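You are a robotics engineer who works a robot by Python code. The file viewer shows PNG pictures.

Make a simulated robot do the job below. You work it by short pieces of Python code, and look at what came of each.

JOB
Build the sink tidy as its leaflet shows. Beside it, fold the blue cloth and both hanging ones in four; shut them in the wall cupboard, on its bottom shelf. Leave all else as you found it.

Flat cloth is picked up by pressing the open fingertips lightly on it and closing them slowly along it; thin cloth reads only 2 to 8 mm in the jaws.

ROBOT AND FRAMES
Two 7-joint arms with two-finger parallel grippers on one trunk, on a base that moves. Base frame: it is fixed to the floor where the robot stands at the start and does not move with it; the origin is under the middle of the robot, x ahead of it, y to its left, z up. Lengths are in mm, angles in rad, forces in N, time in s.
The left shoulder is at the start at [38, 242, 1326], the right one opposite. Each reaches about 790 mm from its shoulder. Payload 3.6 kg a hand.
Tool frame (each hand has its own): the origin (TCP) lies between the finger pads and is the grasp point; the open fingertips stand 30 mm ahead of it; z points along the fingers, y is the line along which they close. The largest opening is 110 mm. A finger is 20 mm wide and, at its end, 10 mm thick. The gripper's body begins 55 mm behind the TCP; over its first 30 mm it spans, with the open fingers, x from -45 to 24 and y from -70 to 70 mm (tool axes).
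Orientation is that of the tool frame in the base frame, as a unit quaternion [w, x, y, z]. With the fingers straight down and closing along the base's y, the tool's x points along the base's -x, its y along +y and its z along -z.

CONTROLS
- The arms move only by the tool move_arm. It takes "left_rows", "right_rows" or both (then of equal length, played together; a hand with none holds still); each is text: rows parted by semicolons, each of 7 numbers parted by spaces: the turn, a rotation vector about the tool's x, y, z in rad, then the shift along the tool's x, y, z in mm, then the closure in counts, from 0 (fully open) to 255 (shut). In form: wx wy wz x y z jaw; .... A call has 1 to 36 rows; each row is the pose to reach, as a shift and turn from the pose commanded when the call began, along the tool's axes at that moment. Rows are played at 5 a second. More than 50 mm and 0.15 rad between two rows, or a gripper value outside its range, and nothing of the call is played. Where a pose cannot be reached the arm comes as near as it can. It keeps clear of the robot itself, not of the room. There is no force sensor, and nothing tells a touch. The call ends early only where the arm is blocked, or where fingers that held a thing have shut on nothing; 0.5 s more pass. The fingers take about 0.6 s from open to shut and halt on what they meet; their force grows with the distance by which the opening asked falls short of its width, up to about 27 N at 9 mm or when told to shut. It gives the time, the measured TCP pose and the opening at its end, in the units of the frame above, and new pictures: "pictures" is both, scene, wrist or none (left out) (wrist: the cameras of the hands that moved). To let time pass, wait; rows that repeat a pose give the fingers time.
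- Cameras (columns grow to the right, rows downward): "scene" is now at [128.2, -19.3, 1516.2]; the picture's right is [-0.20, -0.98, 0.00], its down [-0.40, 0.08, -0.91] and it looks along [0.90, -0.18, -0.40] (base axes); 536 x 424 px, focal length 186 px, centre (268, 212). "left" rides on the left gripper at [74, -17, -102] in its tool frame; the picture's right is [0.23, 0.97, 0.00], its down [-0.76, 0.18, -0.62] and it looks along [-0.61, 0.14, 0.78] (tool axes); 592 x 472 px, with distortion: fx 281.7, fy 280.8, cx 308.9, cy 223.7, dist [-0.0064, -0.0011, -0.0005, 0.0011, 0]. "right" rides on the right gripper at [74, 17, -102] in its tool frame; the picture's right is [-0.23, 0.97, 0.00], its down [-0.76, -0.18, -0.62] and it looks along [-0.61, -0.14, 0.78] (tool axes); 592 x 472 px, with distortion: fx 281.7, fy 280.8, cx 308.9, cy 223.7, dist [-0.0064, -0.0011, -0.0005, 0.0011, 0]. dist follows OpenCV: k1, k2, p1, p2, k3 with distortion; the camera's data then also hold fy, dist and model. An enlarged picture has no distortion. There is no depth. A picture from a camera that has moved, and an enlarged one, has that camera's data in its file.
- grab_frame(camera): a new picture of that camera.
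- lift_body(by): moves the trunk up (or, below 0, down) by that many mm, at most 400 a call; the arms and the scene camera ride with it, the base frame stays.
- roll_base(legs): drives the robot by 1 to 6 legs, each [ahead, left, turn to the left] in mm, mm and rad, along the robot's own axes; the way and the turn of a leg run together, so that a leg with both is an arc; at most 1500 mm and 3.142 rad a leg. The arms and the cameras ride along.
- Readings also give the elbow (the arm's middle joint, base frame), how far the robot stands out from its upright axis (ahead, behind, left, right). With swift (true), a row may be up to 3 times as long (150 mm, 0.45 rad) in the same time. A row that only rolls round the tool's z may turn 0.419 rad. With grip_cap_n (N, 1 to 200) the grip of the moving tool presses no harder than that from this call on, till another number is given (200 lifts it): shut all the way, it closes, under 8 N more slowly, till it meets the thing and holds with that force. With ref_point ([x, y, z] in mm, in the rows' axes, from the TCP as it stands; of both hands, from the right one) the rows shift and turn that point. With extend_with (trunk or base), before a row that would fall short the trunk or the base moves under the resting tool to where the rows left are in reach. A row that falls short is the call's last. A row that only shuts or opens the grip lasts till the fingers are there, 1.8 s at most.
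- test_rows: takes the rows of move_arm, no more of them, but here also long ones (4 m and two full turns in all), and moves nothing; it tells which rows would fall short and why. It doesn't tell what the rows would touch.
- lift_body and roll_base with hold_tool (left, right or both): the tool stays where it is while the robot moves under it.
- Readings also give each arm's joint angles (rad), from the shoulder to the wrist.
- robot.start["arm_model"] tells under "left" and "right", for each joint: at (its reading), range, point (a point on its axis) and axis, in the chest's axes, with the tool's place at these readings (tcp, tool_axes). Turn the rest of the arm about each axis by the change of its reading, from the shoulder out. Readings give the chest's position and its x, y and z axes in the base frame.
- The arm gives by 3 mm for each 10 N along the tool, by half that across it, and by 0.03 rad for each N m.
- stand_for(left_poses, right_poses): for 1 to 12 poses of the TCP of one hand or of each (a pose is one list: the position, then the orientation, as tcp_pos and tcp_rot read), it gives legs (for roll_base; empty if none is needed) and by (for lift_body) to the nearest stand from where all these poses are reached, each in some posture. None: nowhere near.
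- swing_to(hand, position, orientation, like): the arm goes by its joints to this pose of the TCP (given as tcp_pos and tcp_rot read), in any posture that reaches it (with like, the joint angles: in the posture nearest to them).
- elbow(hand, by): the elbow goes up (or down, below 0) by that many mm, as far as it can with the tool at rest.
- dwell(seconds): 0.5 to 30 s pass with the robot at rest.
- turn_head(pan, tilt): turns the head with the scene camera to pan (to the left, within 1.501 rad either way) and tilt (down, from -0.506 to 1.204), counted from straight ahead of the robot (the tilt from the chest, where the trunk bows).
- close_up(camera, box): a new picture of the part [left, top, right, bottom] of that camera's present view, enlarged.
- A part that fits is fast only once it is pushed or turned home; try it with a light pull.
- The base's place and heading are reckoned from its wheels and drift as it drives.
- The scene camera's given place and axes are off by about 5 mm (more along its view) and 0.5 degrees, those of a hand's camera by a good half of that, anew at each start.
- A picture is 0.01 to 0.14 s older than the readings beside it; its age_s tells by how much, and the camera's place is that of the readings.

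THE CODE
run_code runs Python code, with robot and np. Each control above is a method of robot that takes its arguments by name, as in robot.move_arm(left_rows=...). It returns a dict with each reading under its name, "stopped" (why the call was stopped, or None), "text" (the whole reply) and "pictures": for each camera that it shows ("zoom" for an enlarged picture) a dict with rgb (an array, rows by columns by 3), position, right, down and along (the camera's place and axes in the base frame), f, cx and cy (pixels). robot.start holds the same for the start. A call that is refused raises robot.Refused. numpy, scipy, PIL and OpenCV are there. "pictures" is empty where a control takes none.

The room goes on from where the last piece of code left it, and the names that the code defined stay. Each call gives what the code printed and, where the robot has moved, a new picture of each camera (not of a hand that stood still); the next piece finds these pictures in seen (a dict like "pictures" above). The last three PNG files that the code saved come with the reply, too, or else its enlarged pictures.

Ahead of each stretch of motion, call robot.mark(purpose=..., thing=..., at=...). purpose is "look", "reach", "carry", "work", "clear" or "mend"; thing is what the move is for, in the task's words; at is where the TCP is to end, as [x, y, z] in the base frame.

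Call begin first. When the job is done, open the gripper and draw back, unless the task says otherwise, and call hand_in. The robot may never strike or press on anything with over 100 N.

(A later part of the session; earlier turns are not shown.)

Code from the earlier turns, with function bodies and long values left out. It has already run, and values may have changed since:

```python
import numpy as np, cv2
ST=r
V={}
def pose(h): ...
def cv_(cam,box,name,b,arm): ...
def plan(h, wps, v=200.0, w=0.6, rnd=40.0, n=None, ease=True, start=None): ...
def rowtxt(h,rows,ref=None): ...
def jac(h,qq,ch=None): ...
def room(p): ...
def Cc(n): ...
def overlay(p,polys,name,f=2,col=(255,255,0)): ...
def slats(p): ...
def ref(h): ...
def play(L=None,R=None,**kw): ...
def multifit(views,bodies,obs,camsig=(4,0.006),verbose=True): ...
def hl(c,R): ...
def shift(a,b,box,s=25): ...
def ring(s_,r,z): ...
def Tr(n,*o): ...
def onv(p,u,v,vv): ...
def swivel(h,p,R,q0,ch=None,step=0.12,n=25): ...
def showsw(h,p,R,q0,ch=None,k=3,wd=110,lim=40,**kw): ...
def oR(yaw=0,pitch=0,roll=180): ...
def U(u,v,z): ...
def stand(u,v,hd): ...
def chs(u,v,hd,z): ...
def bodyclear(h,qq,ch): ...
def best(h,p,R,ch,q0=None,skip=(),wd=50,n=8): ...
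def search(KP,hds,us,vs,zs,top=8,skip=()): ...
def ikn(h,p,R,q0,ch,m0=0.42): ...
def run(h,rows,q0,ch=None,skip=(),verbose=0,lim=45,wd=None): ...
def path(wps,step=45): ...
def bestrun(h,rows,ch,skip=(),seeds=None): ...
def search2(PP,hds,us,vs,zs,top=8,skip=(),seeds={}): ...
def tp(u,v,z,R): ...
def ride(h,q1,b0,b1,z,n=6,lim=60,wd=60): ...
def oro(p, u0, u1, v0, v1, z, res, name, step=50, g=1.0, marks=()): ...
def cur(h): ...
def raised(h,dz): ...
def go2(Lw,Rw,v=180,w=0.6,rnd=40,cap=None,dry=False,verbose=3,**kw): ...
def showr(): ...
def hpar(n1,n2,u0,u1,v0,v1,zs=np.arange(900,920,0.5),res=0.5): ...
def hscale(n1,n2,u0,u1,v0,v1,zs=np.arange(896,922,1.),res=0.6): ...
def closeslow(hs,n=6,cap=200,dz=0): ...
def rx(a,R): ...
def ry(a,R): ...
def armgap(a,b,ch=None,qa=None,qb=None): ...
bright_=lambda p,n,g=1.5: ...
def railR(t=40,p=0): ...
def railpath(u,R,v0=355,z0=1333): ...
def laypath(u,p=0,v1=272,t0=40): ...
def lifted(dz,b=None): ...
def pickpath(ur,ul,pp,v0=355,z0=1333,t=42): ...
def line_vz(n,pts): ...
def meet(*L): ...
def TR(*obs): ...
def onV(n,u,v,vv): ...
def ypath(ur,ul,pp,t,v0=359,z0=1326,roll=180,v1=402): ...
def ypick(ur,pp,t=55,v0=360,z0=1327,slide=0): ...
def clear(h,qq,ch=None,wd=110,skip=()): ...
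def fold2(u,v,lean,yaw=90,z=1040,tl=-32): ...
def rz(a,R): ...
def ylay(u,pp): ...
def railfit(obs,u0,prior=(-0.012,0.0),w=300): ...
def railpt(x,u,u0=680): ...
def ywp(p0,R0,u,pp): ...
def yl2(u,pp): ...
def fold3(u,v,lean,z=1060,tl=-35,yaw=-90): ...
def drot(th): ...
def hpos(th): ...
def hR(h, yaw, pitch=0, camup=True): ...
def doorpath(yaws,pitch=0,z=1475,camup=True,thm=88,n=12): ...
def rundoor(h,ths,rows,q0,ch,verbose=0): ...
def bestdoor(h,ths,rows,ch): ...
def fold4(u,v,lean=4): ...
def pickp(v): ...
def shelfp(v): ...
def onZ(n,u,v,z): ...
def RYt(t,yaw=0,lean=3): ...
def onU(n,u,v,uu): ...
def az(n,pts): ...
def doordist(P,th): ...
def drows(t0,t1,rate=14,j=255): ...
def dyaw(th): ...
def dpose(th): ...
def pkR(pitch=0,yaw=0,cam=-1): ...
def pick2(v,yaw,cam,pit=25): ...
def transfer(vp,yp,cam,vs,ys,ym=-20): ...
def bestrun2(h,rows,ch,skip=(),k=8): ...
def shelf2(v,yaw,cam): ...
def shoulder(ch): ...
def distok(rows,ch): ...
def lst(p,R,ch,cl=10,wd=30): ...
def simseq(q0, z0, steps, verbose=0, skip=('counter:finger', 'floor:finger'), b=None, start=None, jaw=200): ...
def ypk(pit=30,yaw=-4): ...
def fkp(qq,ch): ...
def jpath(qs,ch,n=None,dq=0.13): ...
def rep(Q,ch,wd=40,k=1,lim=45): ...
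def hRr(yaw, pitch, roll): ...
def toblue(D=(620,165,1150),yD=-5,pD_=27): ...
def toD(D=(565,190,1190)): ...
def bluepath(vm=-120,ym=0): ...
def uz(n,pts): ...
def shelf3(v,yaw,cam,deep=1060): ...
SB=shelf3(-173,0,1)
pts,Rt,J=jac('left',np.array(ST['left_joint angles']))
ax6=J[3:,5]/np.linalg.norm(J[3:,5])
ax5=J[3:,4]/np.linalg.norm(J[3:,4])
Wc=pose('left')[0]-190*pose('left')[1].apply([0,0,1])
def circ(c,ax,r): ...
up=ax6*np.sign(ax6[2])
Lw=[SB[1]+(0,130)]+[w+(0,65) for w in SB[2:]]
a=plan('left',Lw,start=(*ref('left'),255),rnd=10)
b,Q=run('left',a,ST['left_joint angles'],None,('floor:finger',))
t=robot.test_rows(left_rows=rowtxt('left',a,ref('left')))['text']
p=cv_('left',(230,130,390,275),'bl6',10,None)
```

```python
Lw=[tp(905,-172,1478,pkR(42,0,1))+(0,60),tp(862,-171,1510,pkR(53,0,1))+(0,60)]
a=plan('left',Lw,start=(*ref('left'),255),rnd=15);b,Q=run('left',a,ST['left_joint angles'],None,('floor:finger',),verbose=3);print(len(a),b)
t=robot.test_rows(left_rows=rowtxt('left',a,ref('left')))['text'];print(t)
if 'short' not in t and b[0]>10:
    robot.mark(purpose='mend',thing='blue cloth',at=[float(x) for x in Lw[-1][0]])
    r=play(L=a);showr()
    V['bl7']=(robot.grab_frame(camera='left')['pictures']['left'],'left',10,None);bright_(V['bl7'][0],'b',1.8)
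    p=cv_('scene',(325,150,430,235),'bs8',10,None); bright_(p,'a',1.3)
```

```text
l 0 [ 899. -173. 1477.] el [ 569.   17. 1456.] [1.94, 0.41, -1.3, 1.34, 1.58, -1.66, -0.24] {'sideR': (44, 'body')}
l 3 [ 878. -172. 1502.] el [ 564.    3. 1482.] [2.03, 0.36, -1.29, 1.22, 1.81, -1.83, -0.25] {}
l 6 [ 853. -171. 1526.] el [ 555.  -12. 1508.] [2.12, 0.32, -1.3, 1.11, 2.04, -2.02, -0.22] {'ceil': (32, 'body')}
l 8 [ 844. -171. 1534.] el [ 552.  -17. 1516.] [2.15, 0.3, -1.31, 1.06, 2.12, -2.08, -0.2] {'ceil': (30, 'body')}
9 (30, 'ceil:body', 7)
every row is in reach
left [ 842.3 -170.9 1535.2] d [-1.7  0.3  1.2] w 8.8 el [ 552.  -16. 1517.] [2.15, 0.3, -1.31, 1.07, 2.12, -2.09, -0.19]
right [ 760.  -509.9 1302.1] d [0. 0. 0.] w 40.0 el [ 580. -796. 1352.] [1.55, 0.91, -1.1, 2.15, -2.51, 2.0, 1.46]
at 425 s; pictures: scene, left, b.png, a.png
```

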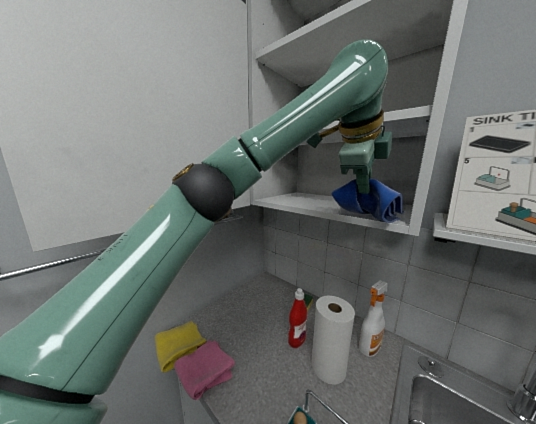

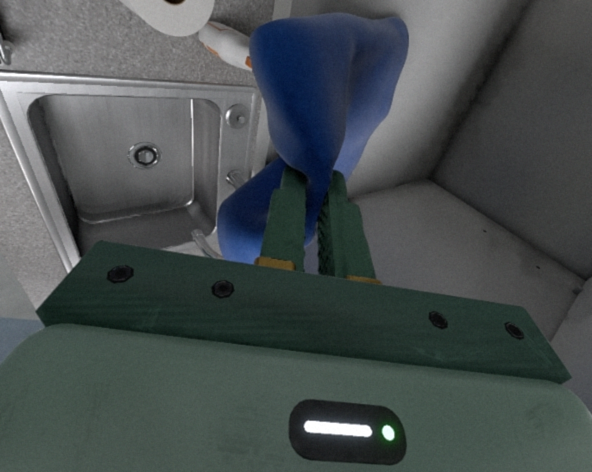

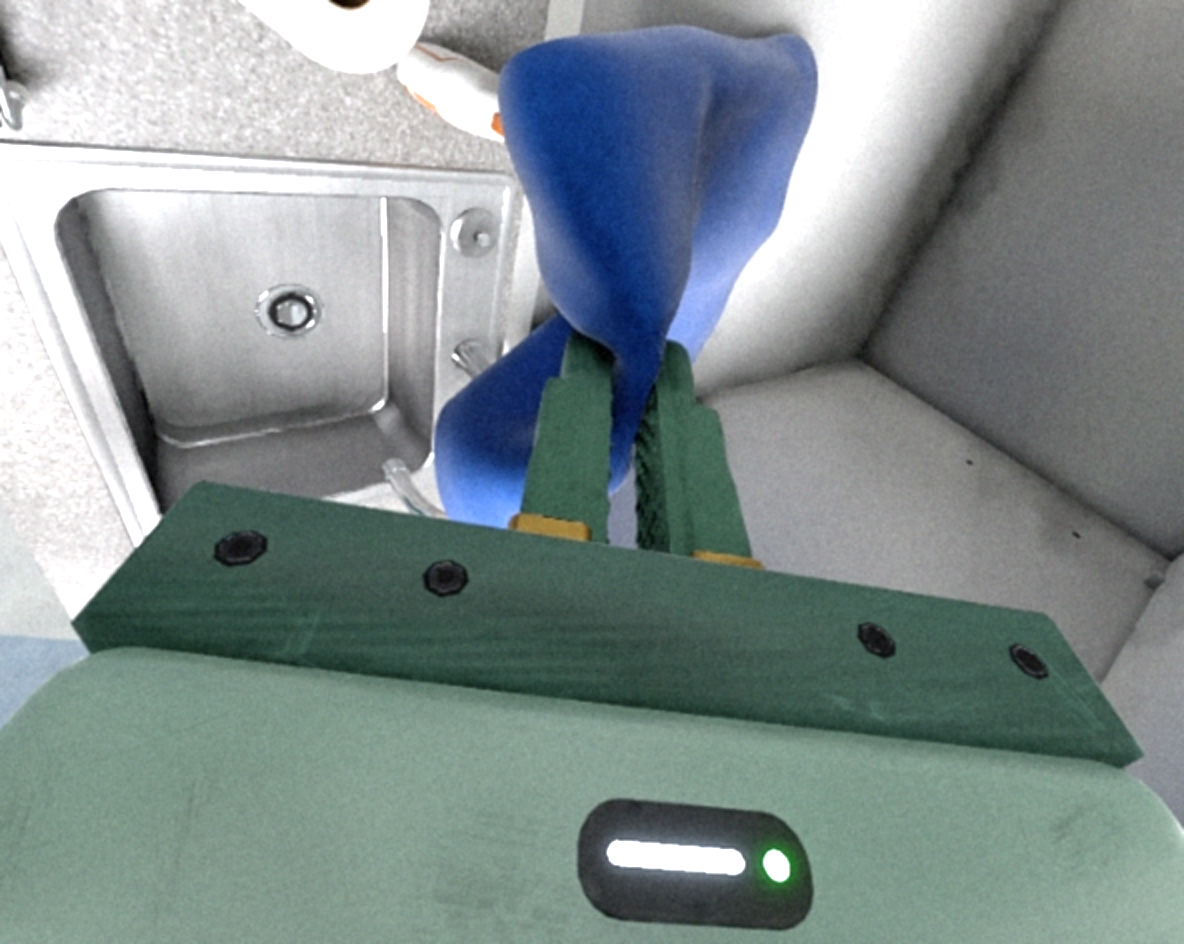

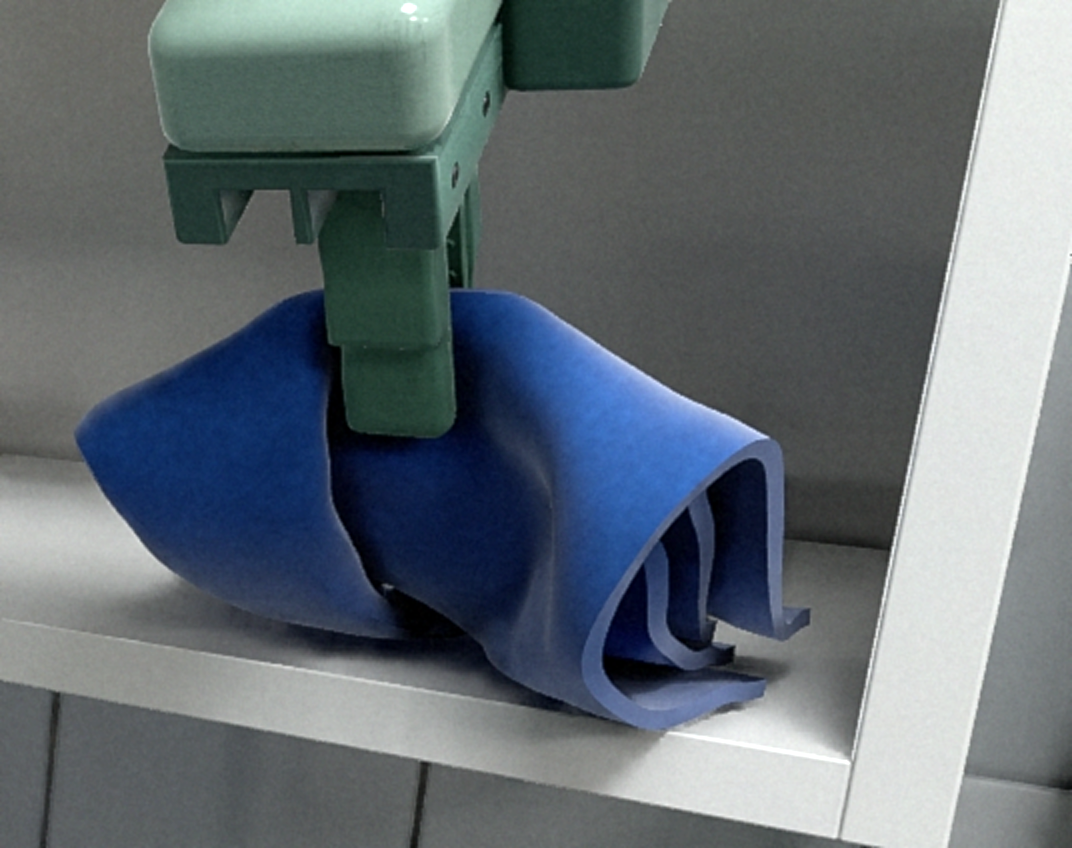

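```python
Lw=[tp(845,-171,1484,pkR(38,0,1))+(0,50),tp(838,-171,1460,pkR(18,0,1))+(0,50)]
a=plan('left',Lw,start=(*ref('left'),255),rnd=15,w=0.5);b,Q=run('left',a,ST['left_joint angles'],None,('floor:finger',));print(len(a),b)
t=robot.test_rows(left_rows=rowtxt('left',a,ref('left')))['text'];print(t)
if 'short' not in t and b[0]>10:
    r=play(L=a);showr()
    V['bl8']=(robot.grab_frame(camera='left')['pictures']['left'],'left',10,None);bright_(V['bl8'][0],'b',1.8)
    p=cv_('scene',(325,165,430,250),'bs9',10,None); bright_(p,'a',1.3)
```

```text
10 (33, 'ceil:body', 0)
every row is in reach
left [ 807.7 -171.1 1470.7] d [-1.7  0.1  1.4] w 8.6 el [ 531.   87. 1440.] [1.94, 0.66, -1.35, 1.99, 1.31, -1.71, 0.19]
right [ 760.  -509.7 1302.2] d [0. 0. 0.] w 40.0 el [ 581. -795. 1352.] [1.56, 0.91, -1.1, 2.15, -2.51, 2.0, 1.46]
at 428 s; pictures: scene, left, b.png, a.png
```

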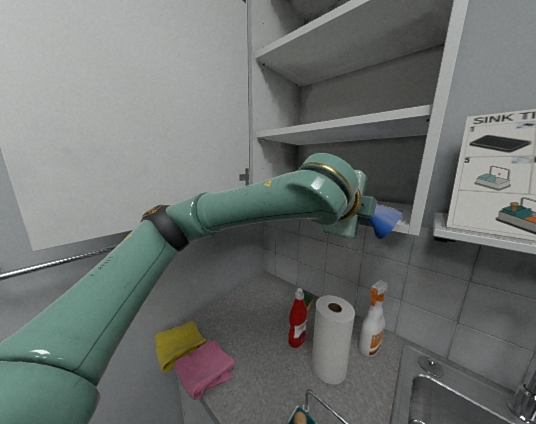

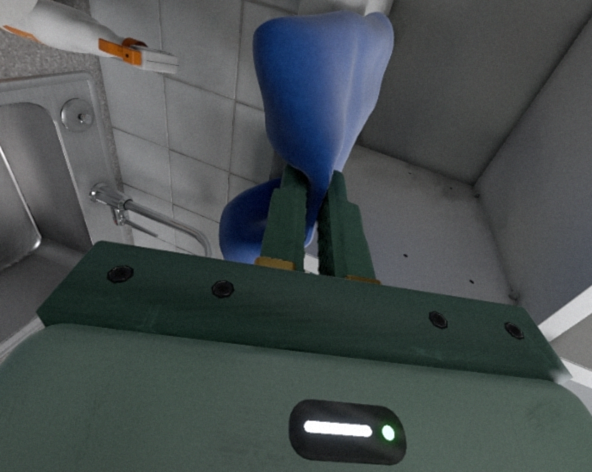

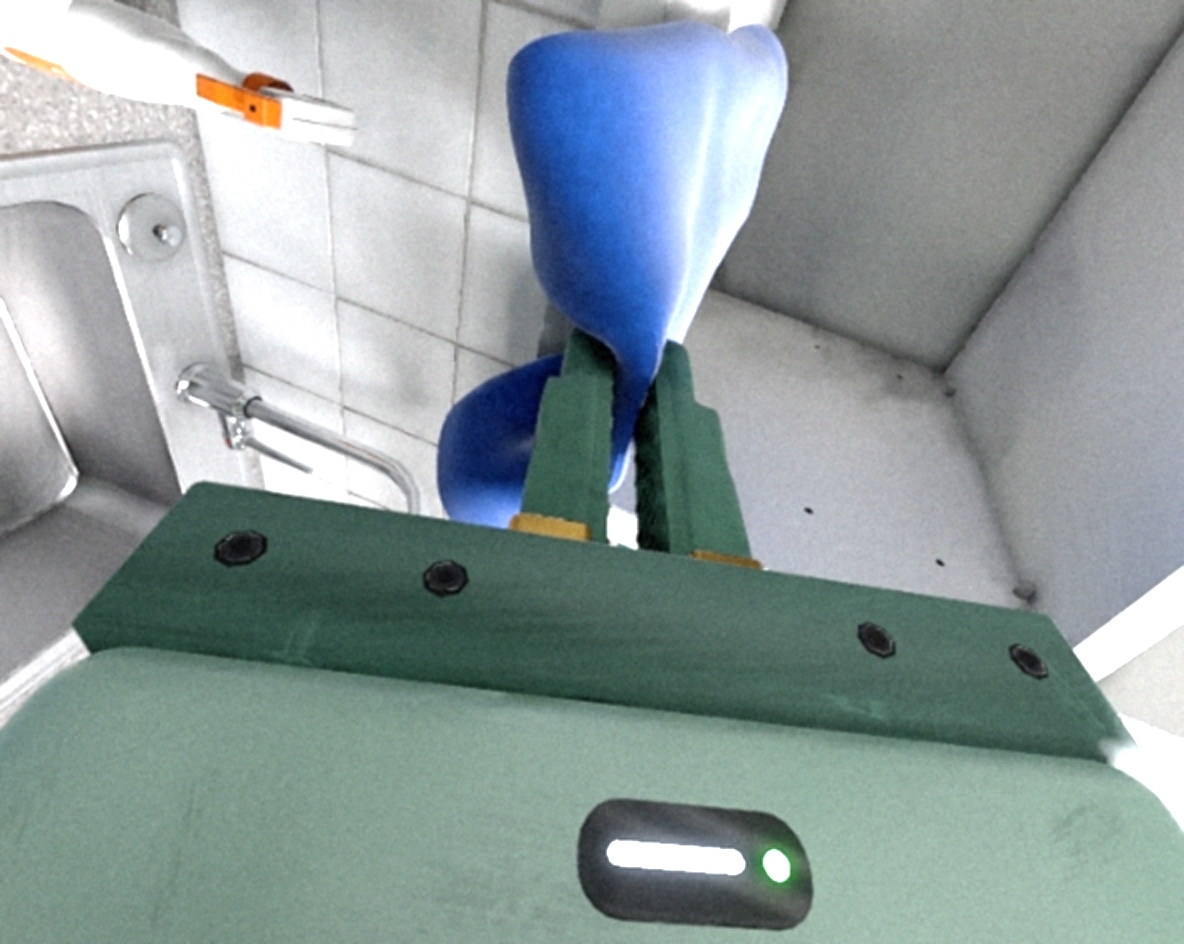

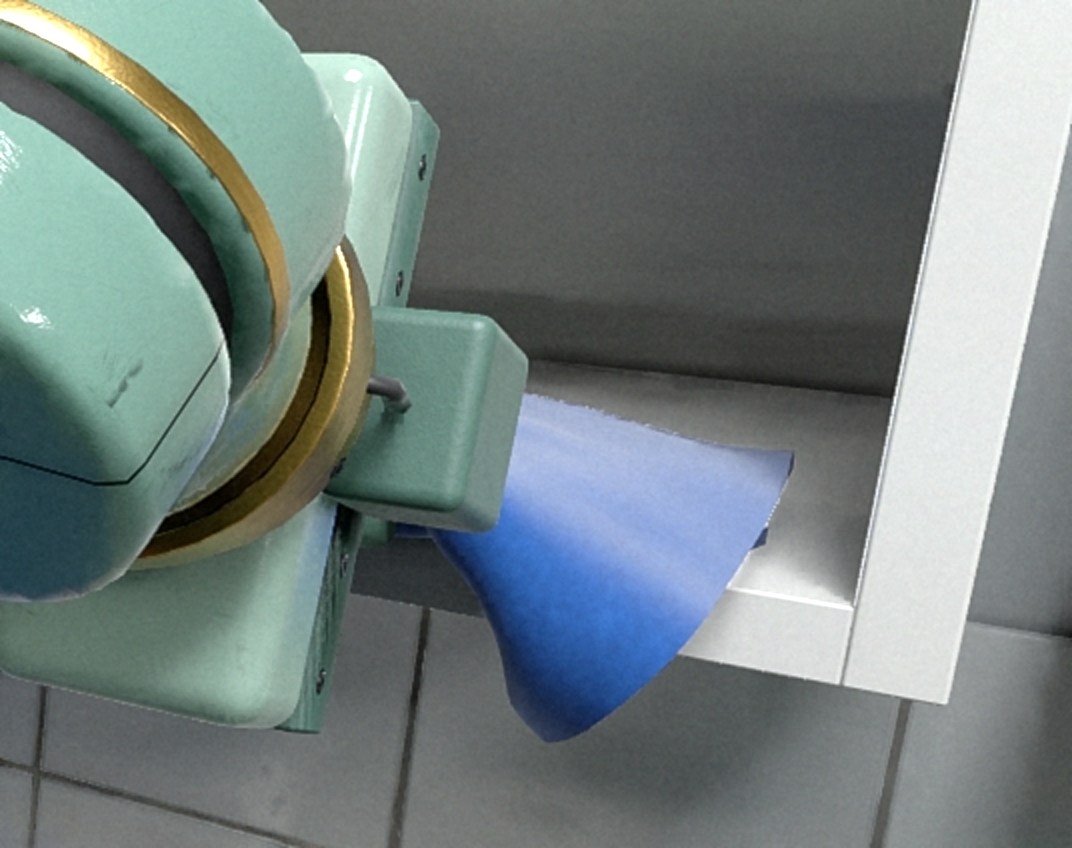

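```python
print('corner before',onZ('bs9',793,455,1447))
Lw=[tp(846,-171,1492,pkR(18,0,1))+(0,55),tp(880,-171,1500,pkR(20,0,1))+(0,55),tp(935,-171,1495,pkR(22,0,1))+(0,55)]
a=plan('left',Lw,start=(*ref('left'),255),rnd=15,w=0.5);b,Q=run('left',a,ST['left_joint angles'],None,('floor:finger',));print(len(a),b)
r=play(L=a);showr()
V['bl9']=(robot.grab_frame(camera='left')['pictures']['left'],'left',10,None);bright_(V['bl9'][0],'b',1.8)
p=cv_('scene',(325,155,430,240),'bs10',10,None); bright_(p,'a',1.3)
```

```text
corner before [ 984.5 -241.9 1447. ]
14 (35, 'door:upper', 0)
left [ 906.3 -170.9 1507.8] d [-0.9  0.2  1.6] w 8.6 el [ 565.   29. 1451.] [1.93, 0.45, -1.3, 1.44, 1.31, -1.51, -0.21]
right [ 760.  -509.8 1302.2] d [0. 0. 0.] w 40.0 el [ 581. -795. 1352.] [1.56, 0.91, -1.1, 2.15, -2.51, 2.0, 1.46]
at 432 s; pictures: scene, left, b.png, a.png
```

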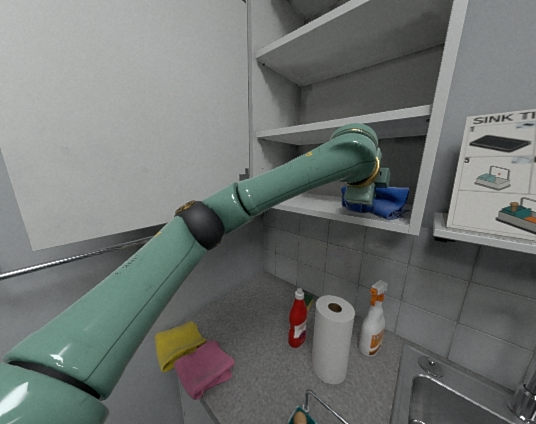

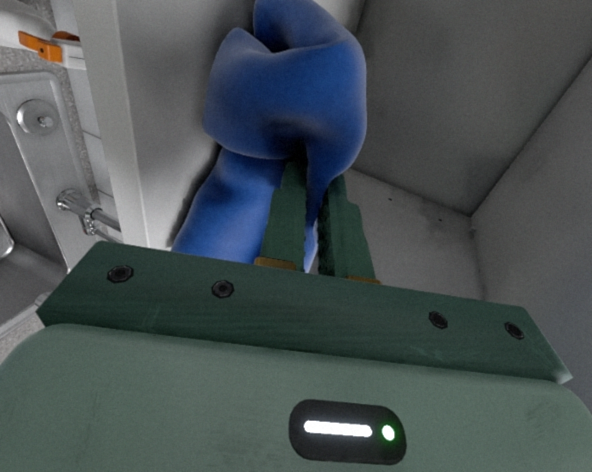

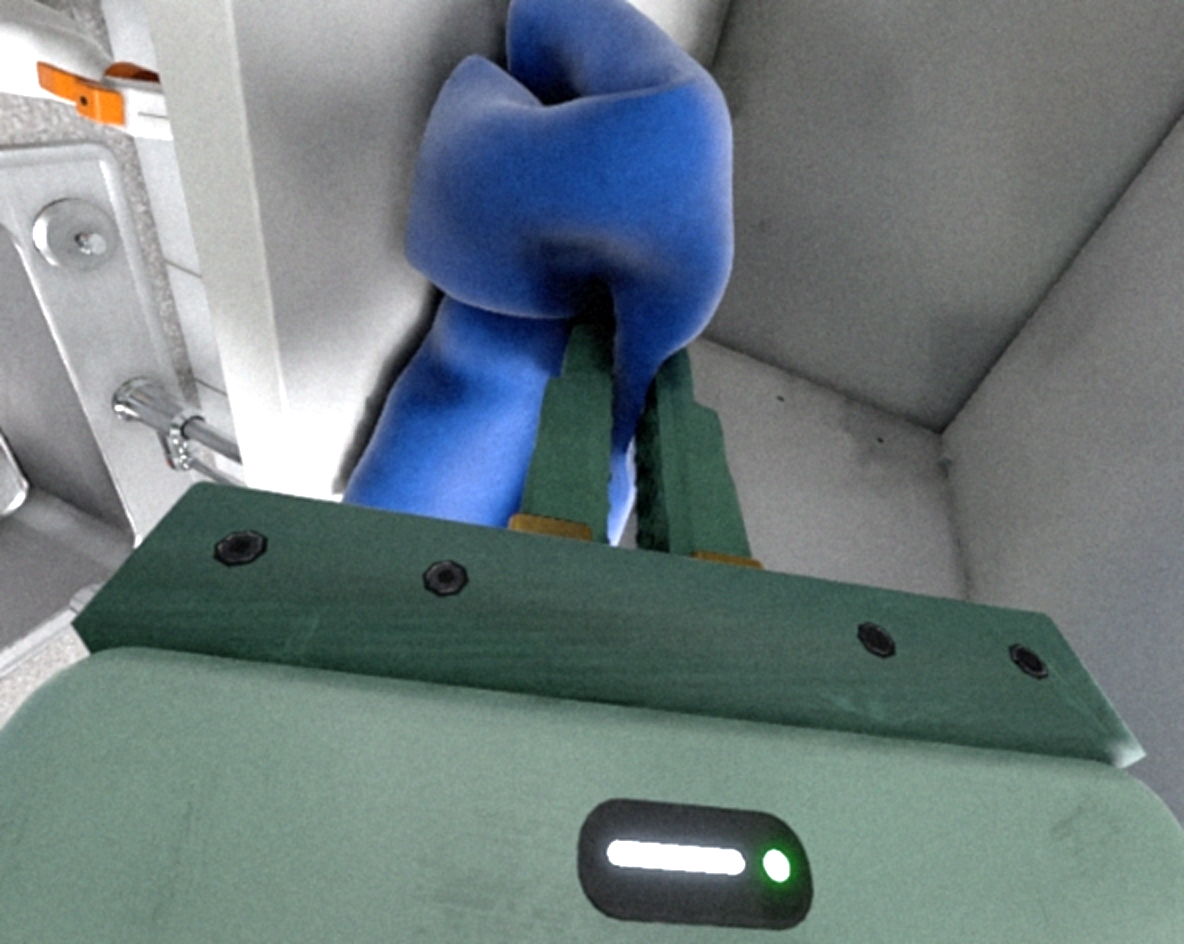

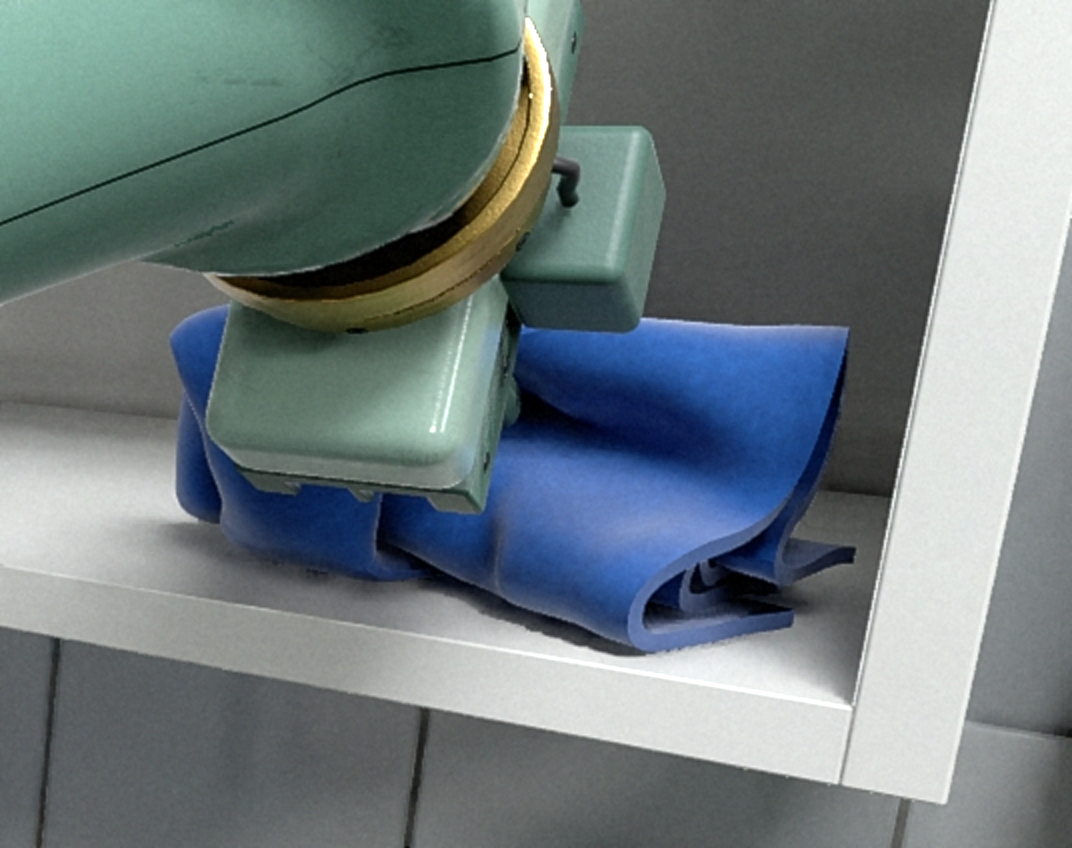

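```python
Lw=[tp(965,-172,1552,pkR(4,0,1))+(0,90),tp(1000,-173,1590,pkR(-12,0,1))+(0,90),tp(1078,-173,1590,pkR(-12,0,1))+(0,90)]
a=plan('left',Lw,start=(*ref('left'),255),rnd=15,w=0.6);b,Q=run('left',a,ST['left_joint angles'],None,('floor:finger',),verbose=3);print(len(a),b)
t=robot.test_rows(left_rows=rowtxt('left',a,ref('left')))['text'];print(t)
if 'short' not in t and b[0]>=8:
    r=play(L=a);showr()
    V['bl10']=(robot.grab_frame(camera='left')['pictures']['left'],'left',10,None);bright_(V['bl10'][0],'b',2.2)
    p=cv_('scene',(325,130,430,230),'bs11',10,None); bright_(p,'a',1.6)
```

```text
l 0 [ 909. -171. 1510.] el [ 566.   29. 1449.] [1.93, 0.45, -1.3, 1.43, 1.28, -1.48, -0.22] {}
l 3 [ 935. -172. 1552.] el [ 572.   22. 1442.] [1.9, 0.42, -1.29, 1.39, 0.92, -1.24, -0.21] {'ceil': (23, 'body')}
l 6 [ 977. -173. 1583.] el [ 587.   -4. 1428.] [1.85, 0.33, -1.3, 1.18, 0.43, -0.91, -0.12] {'ceil': (10, 'body'), 'sideR': (44, 'body')}
l 7 [ 995. -173. 1584.] el [ 591.  -19. 1432.] [1.86, 0.28, -1.31, 1.06, 0.41, -0.83, -0.15] {'ceil': (9, 'body'), 'sideR': (44, 'body')}
l 8 [1013. -173. 1584.] el [ 595.  -38. 1436.] [1.87, 0.22, -1.33, 0.91, 0.39, -0.73, -0.18] {'ceil': (9, 'body'), 'sideR': (44, 'body')}
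l 9 [1031. -173. 1584.] el [ 598.  -63. 1440.] [1.88, 0.14, -1.35, 0.73, 0.38, -0.61, -0.22] {'ceil': (9, 'body'), 'sideR': (42, 'wrist')}
l 10 [1044. -173. 1584.] el [ 599.  -90. 1445.] [1.9, 0.05, -1.38, 0.54, 0.38, -0.49, -0.27] {'ceil': (9, 'body'), 'sideR': (40, 'wrist'), 'reach': (28, '')}
l 11 [1049. -173. 1584.] el [ 599. -104. 1447.] [1.91, 0.01, -1.39, 0.45, 0.4, -0.43, -0.31] {'ceil': (9, 'body'), 'sideR': (39, 'fore'), 'reach': (9, '')}
12 (9, 'ceil:body', 7)
every row is in reach
left [1047.3 -172.5 1584.9] d [-1.3  0.6  1.1] w 8.6 el [ 599.  -99. 1446.] [1.91, 0.02, -1.38, 0.48, 0.4, -0.46, -0.31]
right [ 760.1 -509.6 1302.1] d [0. 0. 0.] w 40.0 el [ 582. -796. 1351.] [1.56, 0.9, -1.1, 2.15, -2.51, 2.0, 1.46]
at 435 s; pictures: scene, left, b.png, a.png
```

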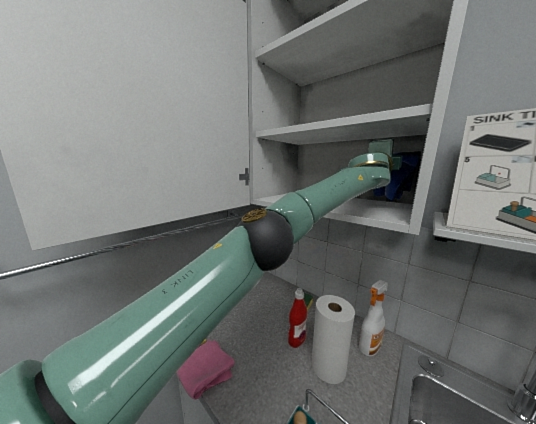

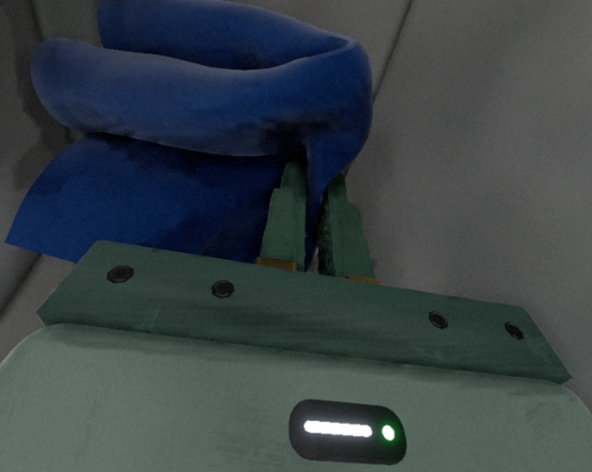

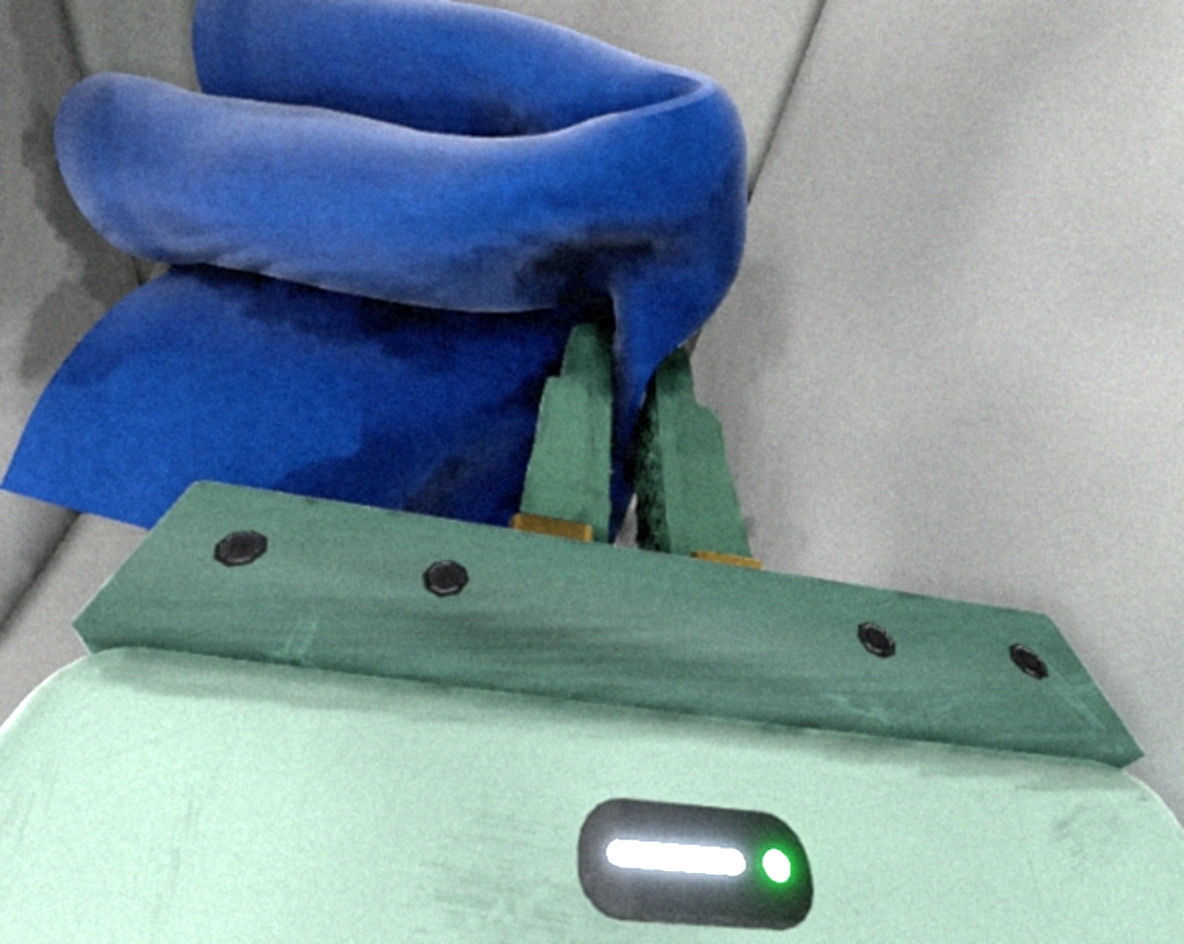

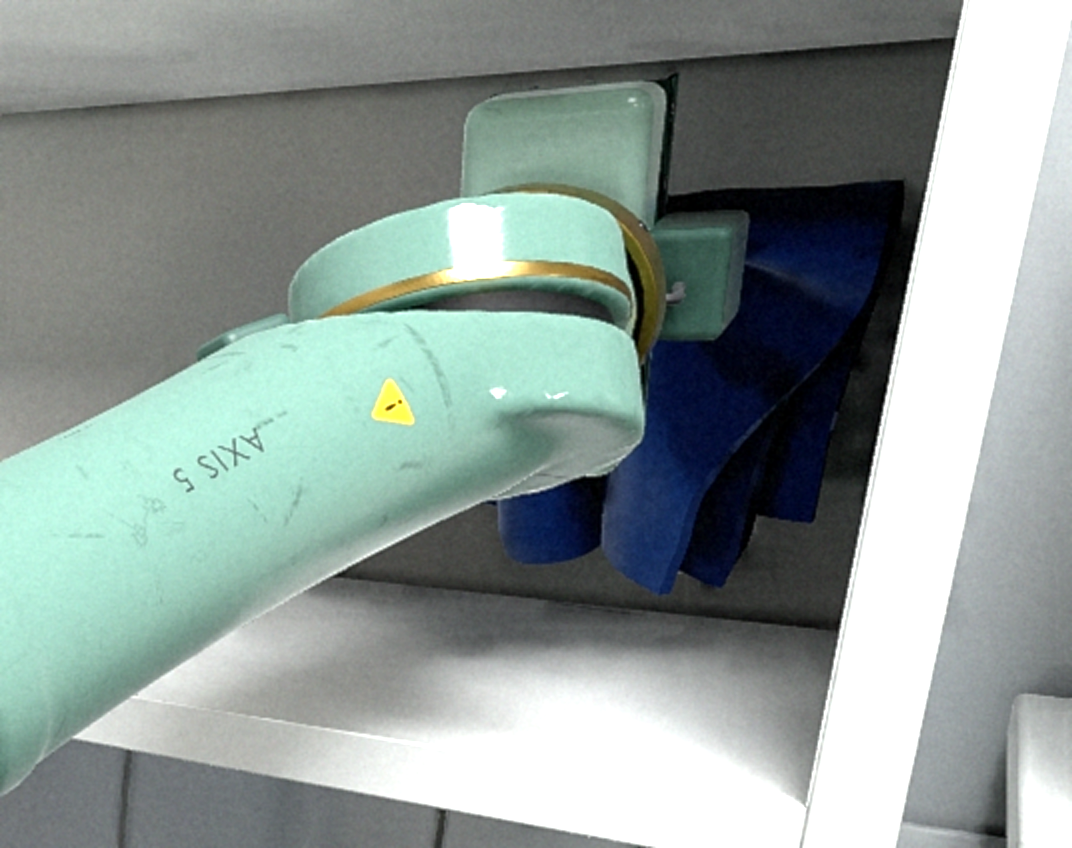

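```python
def lay4(v,yaw,cam,deep=1078,end=921):
    t=np.tan(np.radians(yaw));k=(deep-end)/157
    return [tp(end+(u-921)*k,v+(end+(u-921)*k-1000)*t,z,pkR(p_,yaw,cam))+(0,s) for u,z,p_,s in((1064,1564,0,70),(1028,1535,13,70),(995,1497,27,70),(968,1468,33,65),(921,1459,35,55))]
Lw=lay4(-174,0,1)
a=plan('left',Lw,start=(*ref('left'),255),rnd=10);b,Q=run('left',a,ST['left_joint angles'],None,('floor:finger',),verbose=2);print(len(a),b)
t=robot.test_rows(left_rows=rowtxt('left',a,ref('left')))['text'];print(t)
if 'short' not in t and b[0]>=8:
    r=play(L=a);showr()
    V['bl11']=(robot.grab_frame(camera='left')['pictures']['left'],'left',10,None);bright_(V['bl11'][0],'b',1.8)
    p=cv_('scene',(325,160,430,240),'bs12',10,None); bright_(p,'a',1.4)
```

```text
l 0 [1047. -173. 1581.] el [ 599.  -97. 1447.] [1.91, 0.03, -1.38, 0.49, 0.48, -0.48, -0.36] {'ceil': (9, 'body'), 'sideR': (39, 'wrist'), 'reach': (19, '')}
l 2 [1031. -174. 1563.] el [ 595.  -71. 1453.] [1.93, 0.11, -1.36, 0.68, 0.84, -0.75, -0.54] {'ceil': (13, 'body'), 'sideR': (42, 'wrist')}
l 4 [1008. -174. 1547.] el [ 591.  -49. 1455.] [1.94, 0.18, -1.32, 0.84, 1.03, -0.99, -0.55] {'ceil': (19, 'body'), 'sideR': (43, 'body')}
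l 6 [ 987. -174. 1529.] el [ 588.  -39. 1458.] [1.94, 0.22, -1.29, 0.92, 1.21, -1.2, -0.54] {'floor': (44, 'body'), 'ceil': (28, 'body'), 'sideR': (43, 'body')}
l 8 [ 967. -174. 1510.] el [ 586.  -34. 1459.] [1.95, 0.23, -1.28, 0.96, 1.37, -1.39, -0.51] {'floor': (37, 'body'), 'ceil': (42, 'body'), 'sideR': (43, 'body')}
l 10 [ 949. -174. 1491.] el [ 583.  -19. 1455.] [1.94, 0.28, -1.28, 1.07, 1.45, -1.5, -0.44] {'floor': (30, 'body'), 'sideR': (43, 'body')}
l 12 [ 929. -174. 1482.] el [ 579.   -4. 1453.] [1.93, 0.33, -1.28, 1.19, 1.5, -1.58, -0.35] {'floor': (38, 'body'), 'sideR': (43, 'body')}
l 14 [ 907. -174. 1478.] el [ 573.   12. 1453.] [1.94, 0.39, -1.29, 1.31, 1.54, -1.64, -0.27] {'sideR': (43, 'body')}
l 16 [ 896. -174. 1476.] el [ 569.   18. 1453.] [1.94, 0.41, -1.29, 1.36, 1.57, -1.67, -0.23] {'sideR': (44, 'body')}
17 (9, 'ceil:body', 0)
every row is in reach
left [ 895.1 -173.7 1478.3] d [-1.3  0.4  2.1] w 8.4 el [ 567.   19. 1457.] [1.96, 0.42, -1.32, 1.37, 1.58, -1.66, -0.22]
right [ 760.  -509.8 1302.2] d [0. 0. 0.] w 40.0 el [ 582. -796. 1351.] [1.56, 0.9, -1.1, 2.15, -2.51, 2.01, 1.46]
at 440 s; pictures: scene, left, b.png, a.png
```

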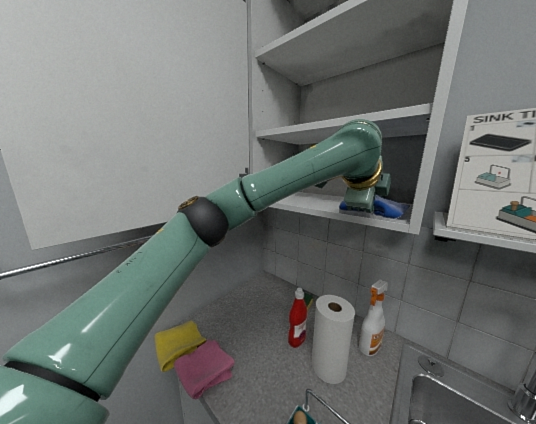

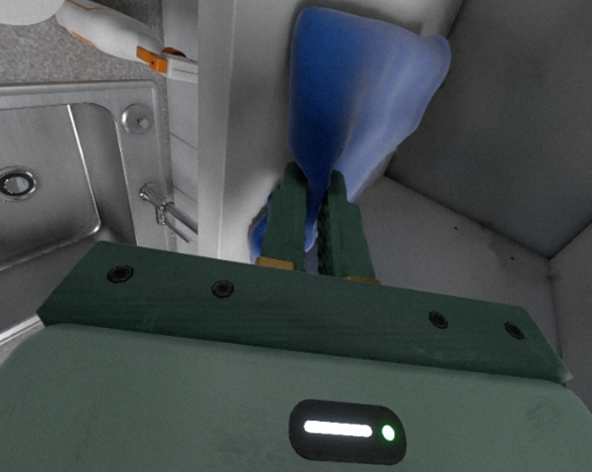

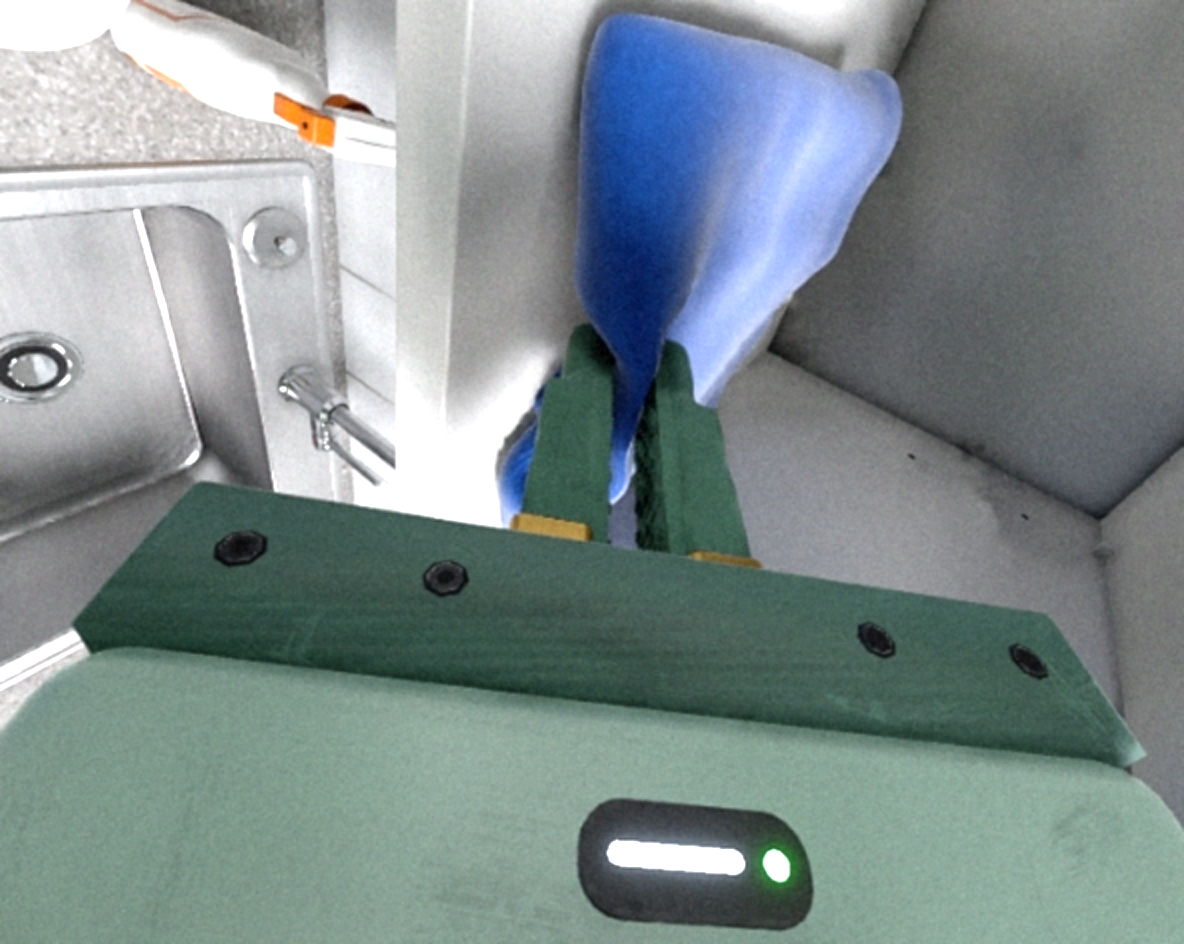

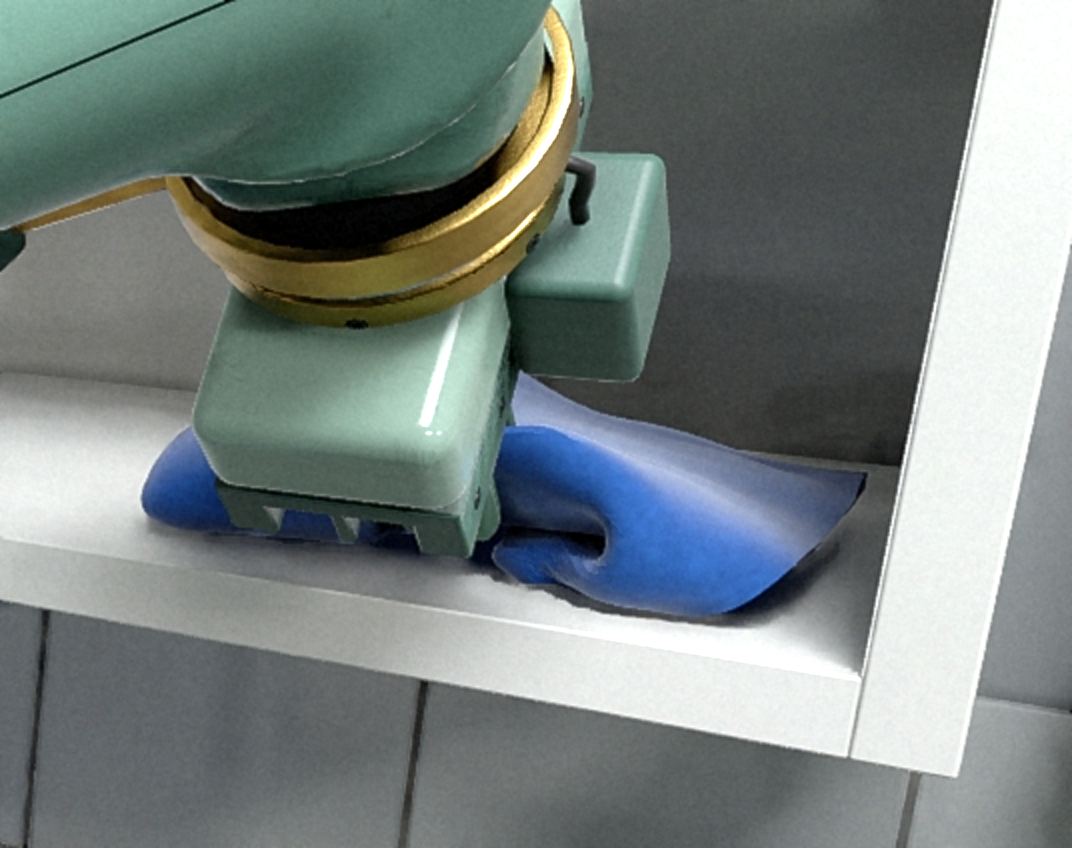

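```python
p_,R_=ref('left')
Lw=[(p_+[0,0,3],R_,26,10),(p_+U(-60,0,3),R_,28,70),tp(800,-150,1475,pkR(28,0,1))+(45,100)]
a=plan('left',Lw,start=(p_,R_,255),rnd=6);b,Q=run('left',a,ST['left_joint angles'],None,('floor:finger',));print(len(a),b,[round(x[2]) for x in a[:5]],[room(x[0]-p_).round(1).tolist() for x in a[:5]])
robot.mark(purpose='clear',thing='blue cloth',at=[float(x) for x in Lw[-1][0]])
r=play(L=a);showr()
V['bl12']=(robot.grab_frame(camera='left')['pictures']['left'],'left',10,None);bright_(V['bl12'][0],'b',1.6)
p=cv_('scene',(325,160,430,240),'bs13',10,None); bright_(p,'a',1.4)
```

```text
12 (23, 'door:upper', 11) [246, 220, 194, 193, 192] [[0.0, 0.0, 0.4], [0.0, 0.0, 1.7], [-4.3, -0.0, 3.0], [-17.2, -0.0, 3.0], [-30.3, -0.0, 3.0]]
left [ 771.6 -149.8 1490.3] d [-1.9  0.4  1.2] w 44.2 el [ 507.   98. 1466.] [2.07, 0.72, -1.31, 1.96, 1.68, -1.83, 0.14]
right [ 760.  -509.8 1302.2] d [0. 0. 0.] w 40.0 el [ 582. -796. 1350.] [1.56, 0.9, -1.1, 2.15, -2.51, 2.01, 1.46]
at 442 s; pictures: scene, left, b.png, a.png
```

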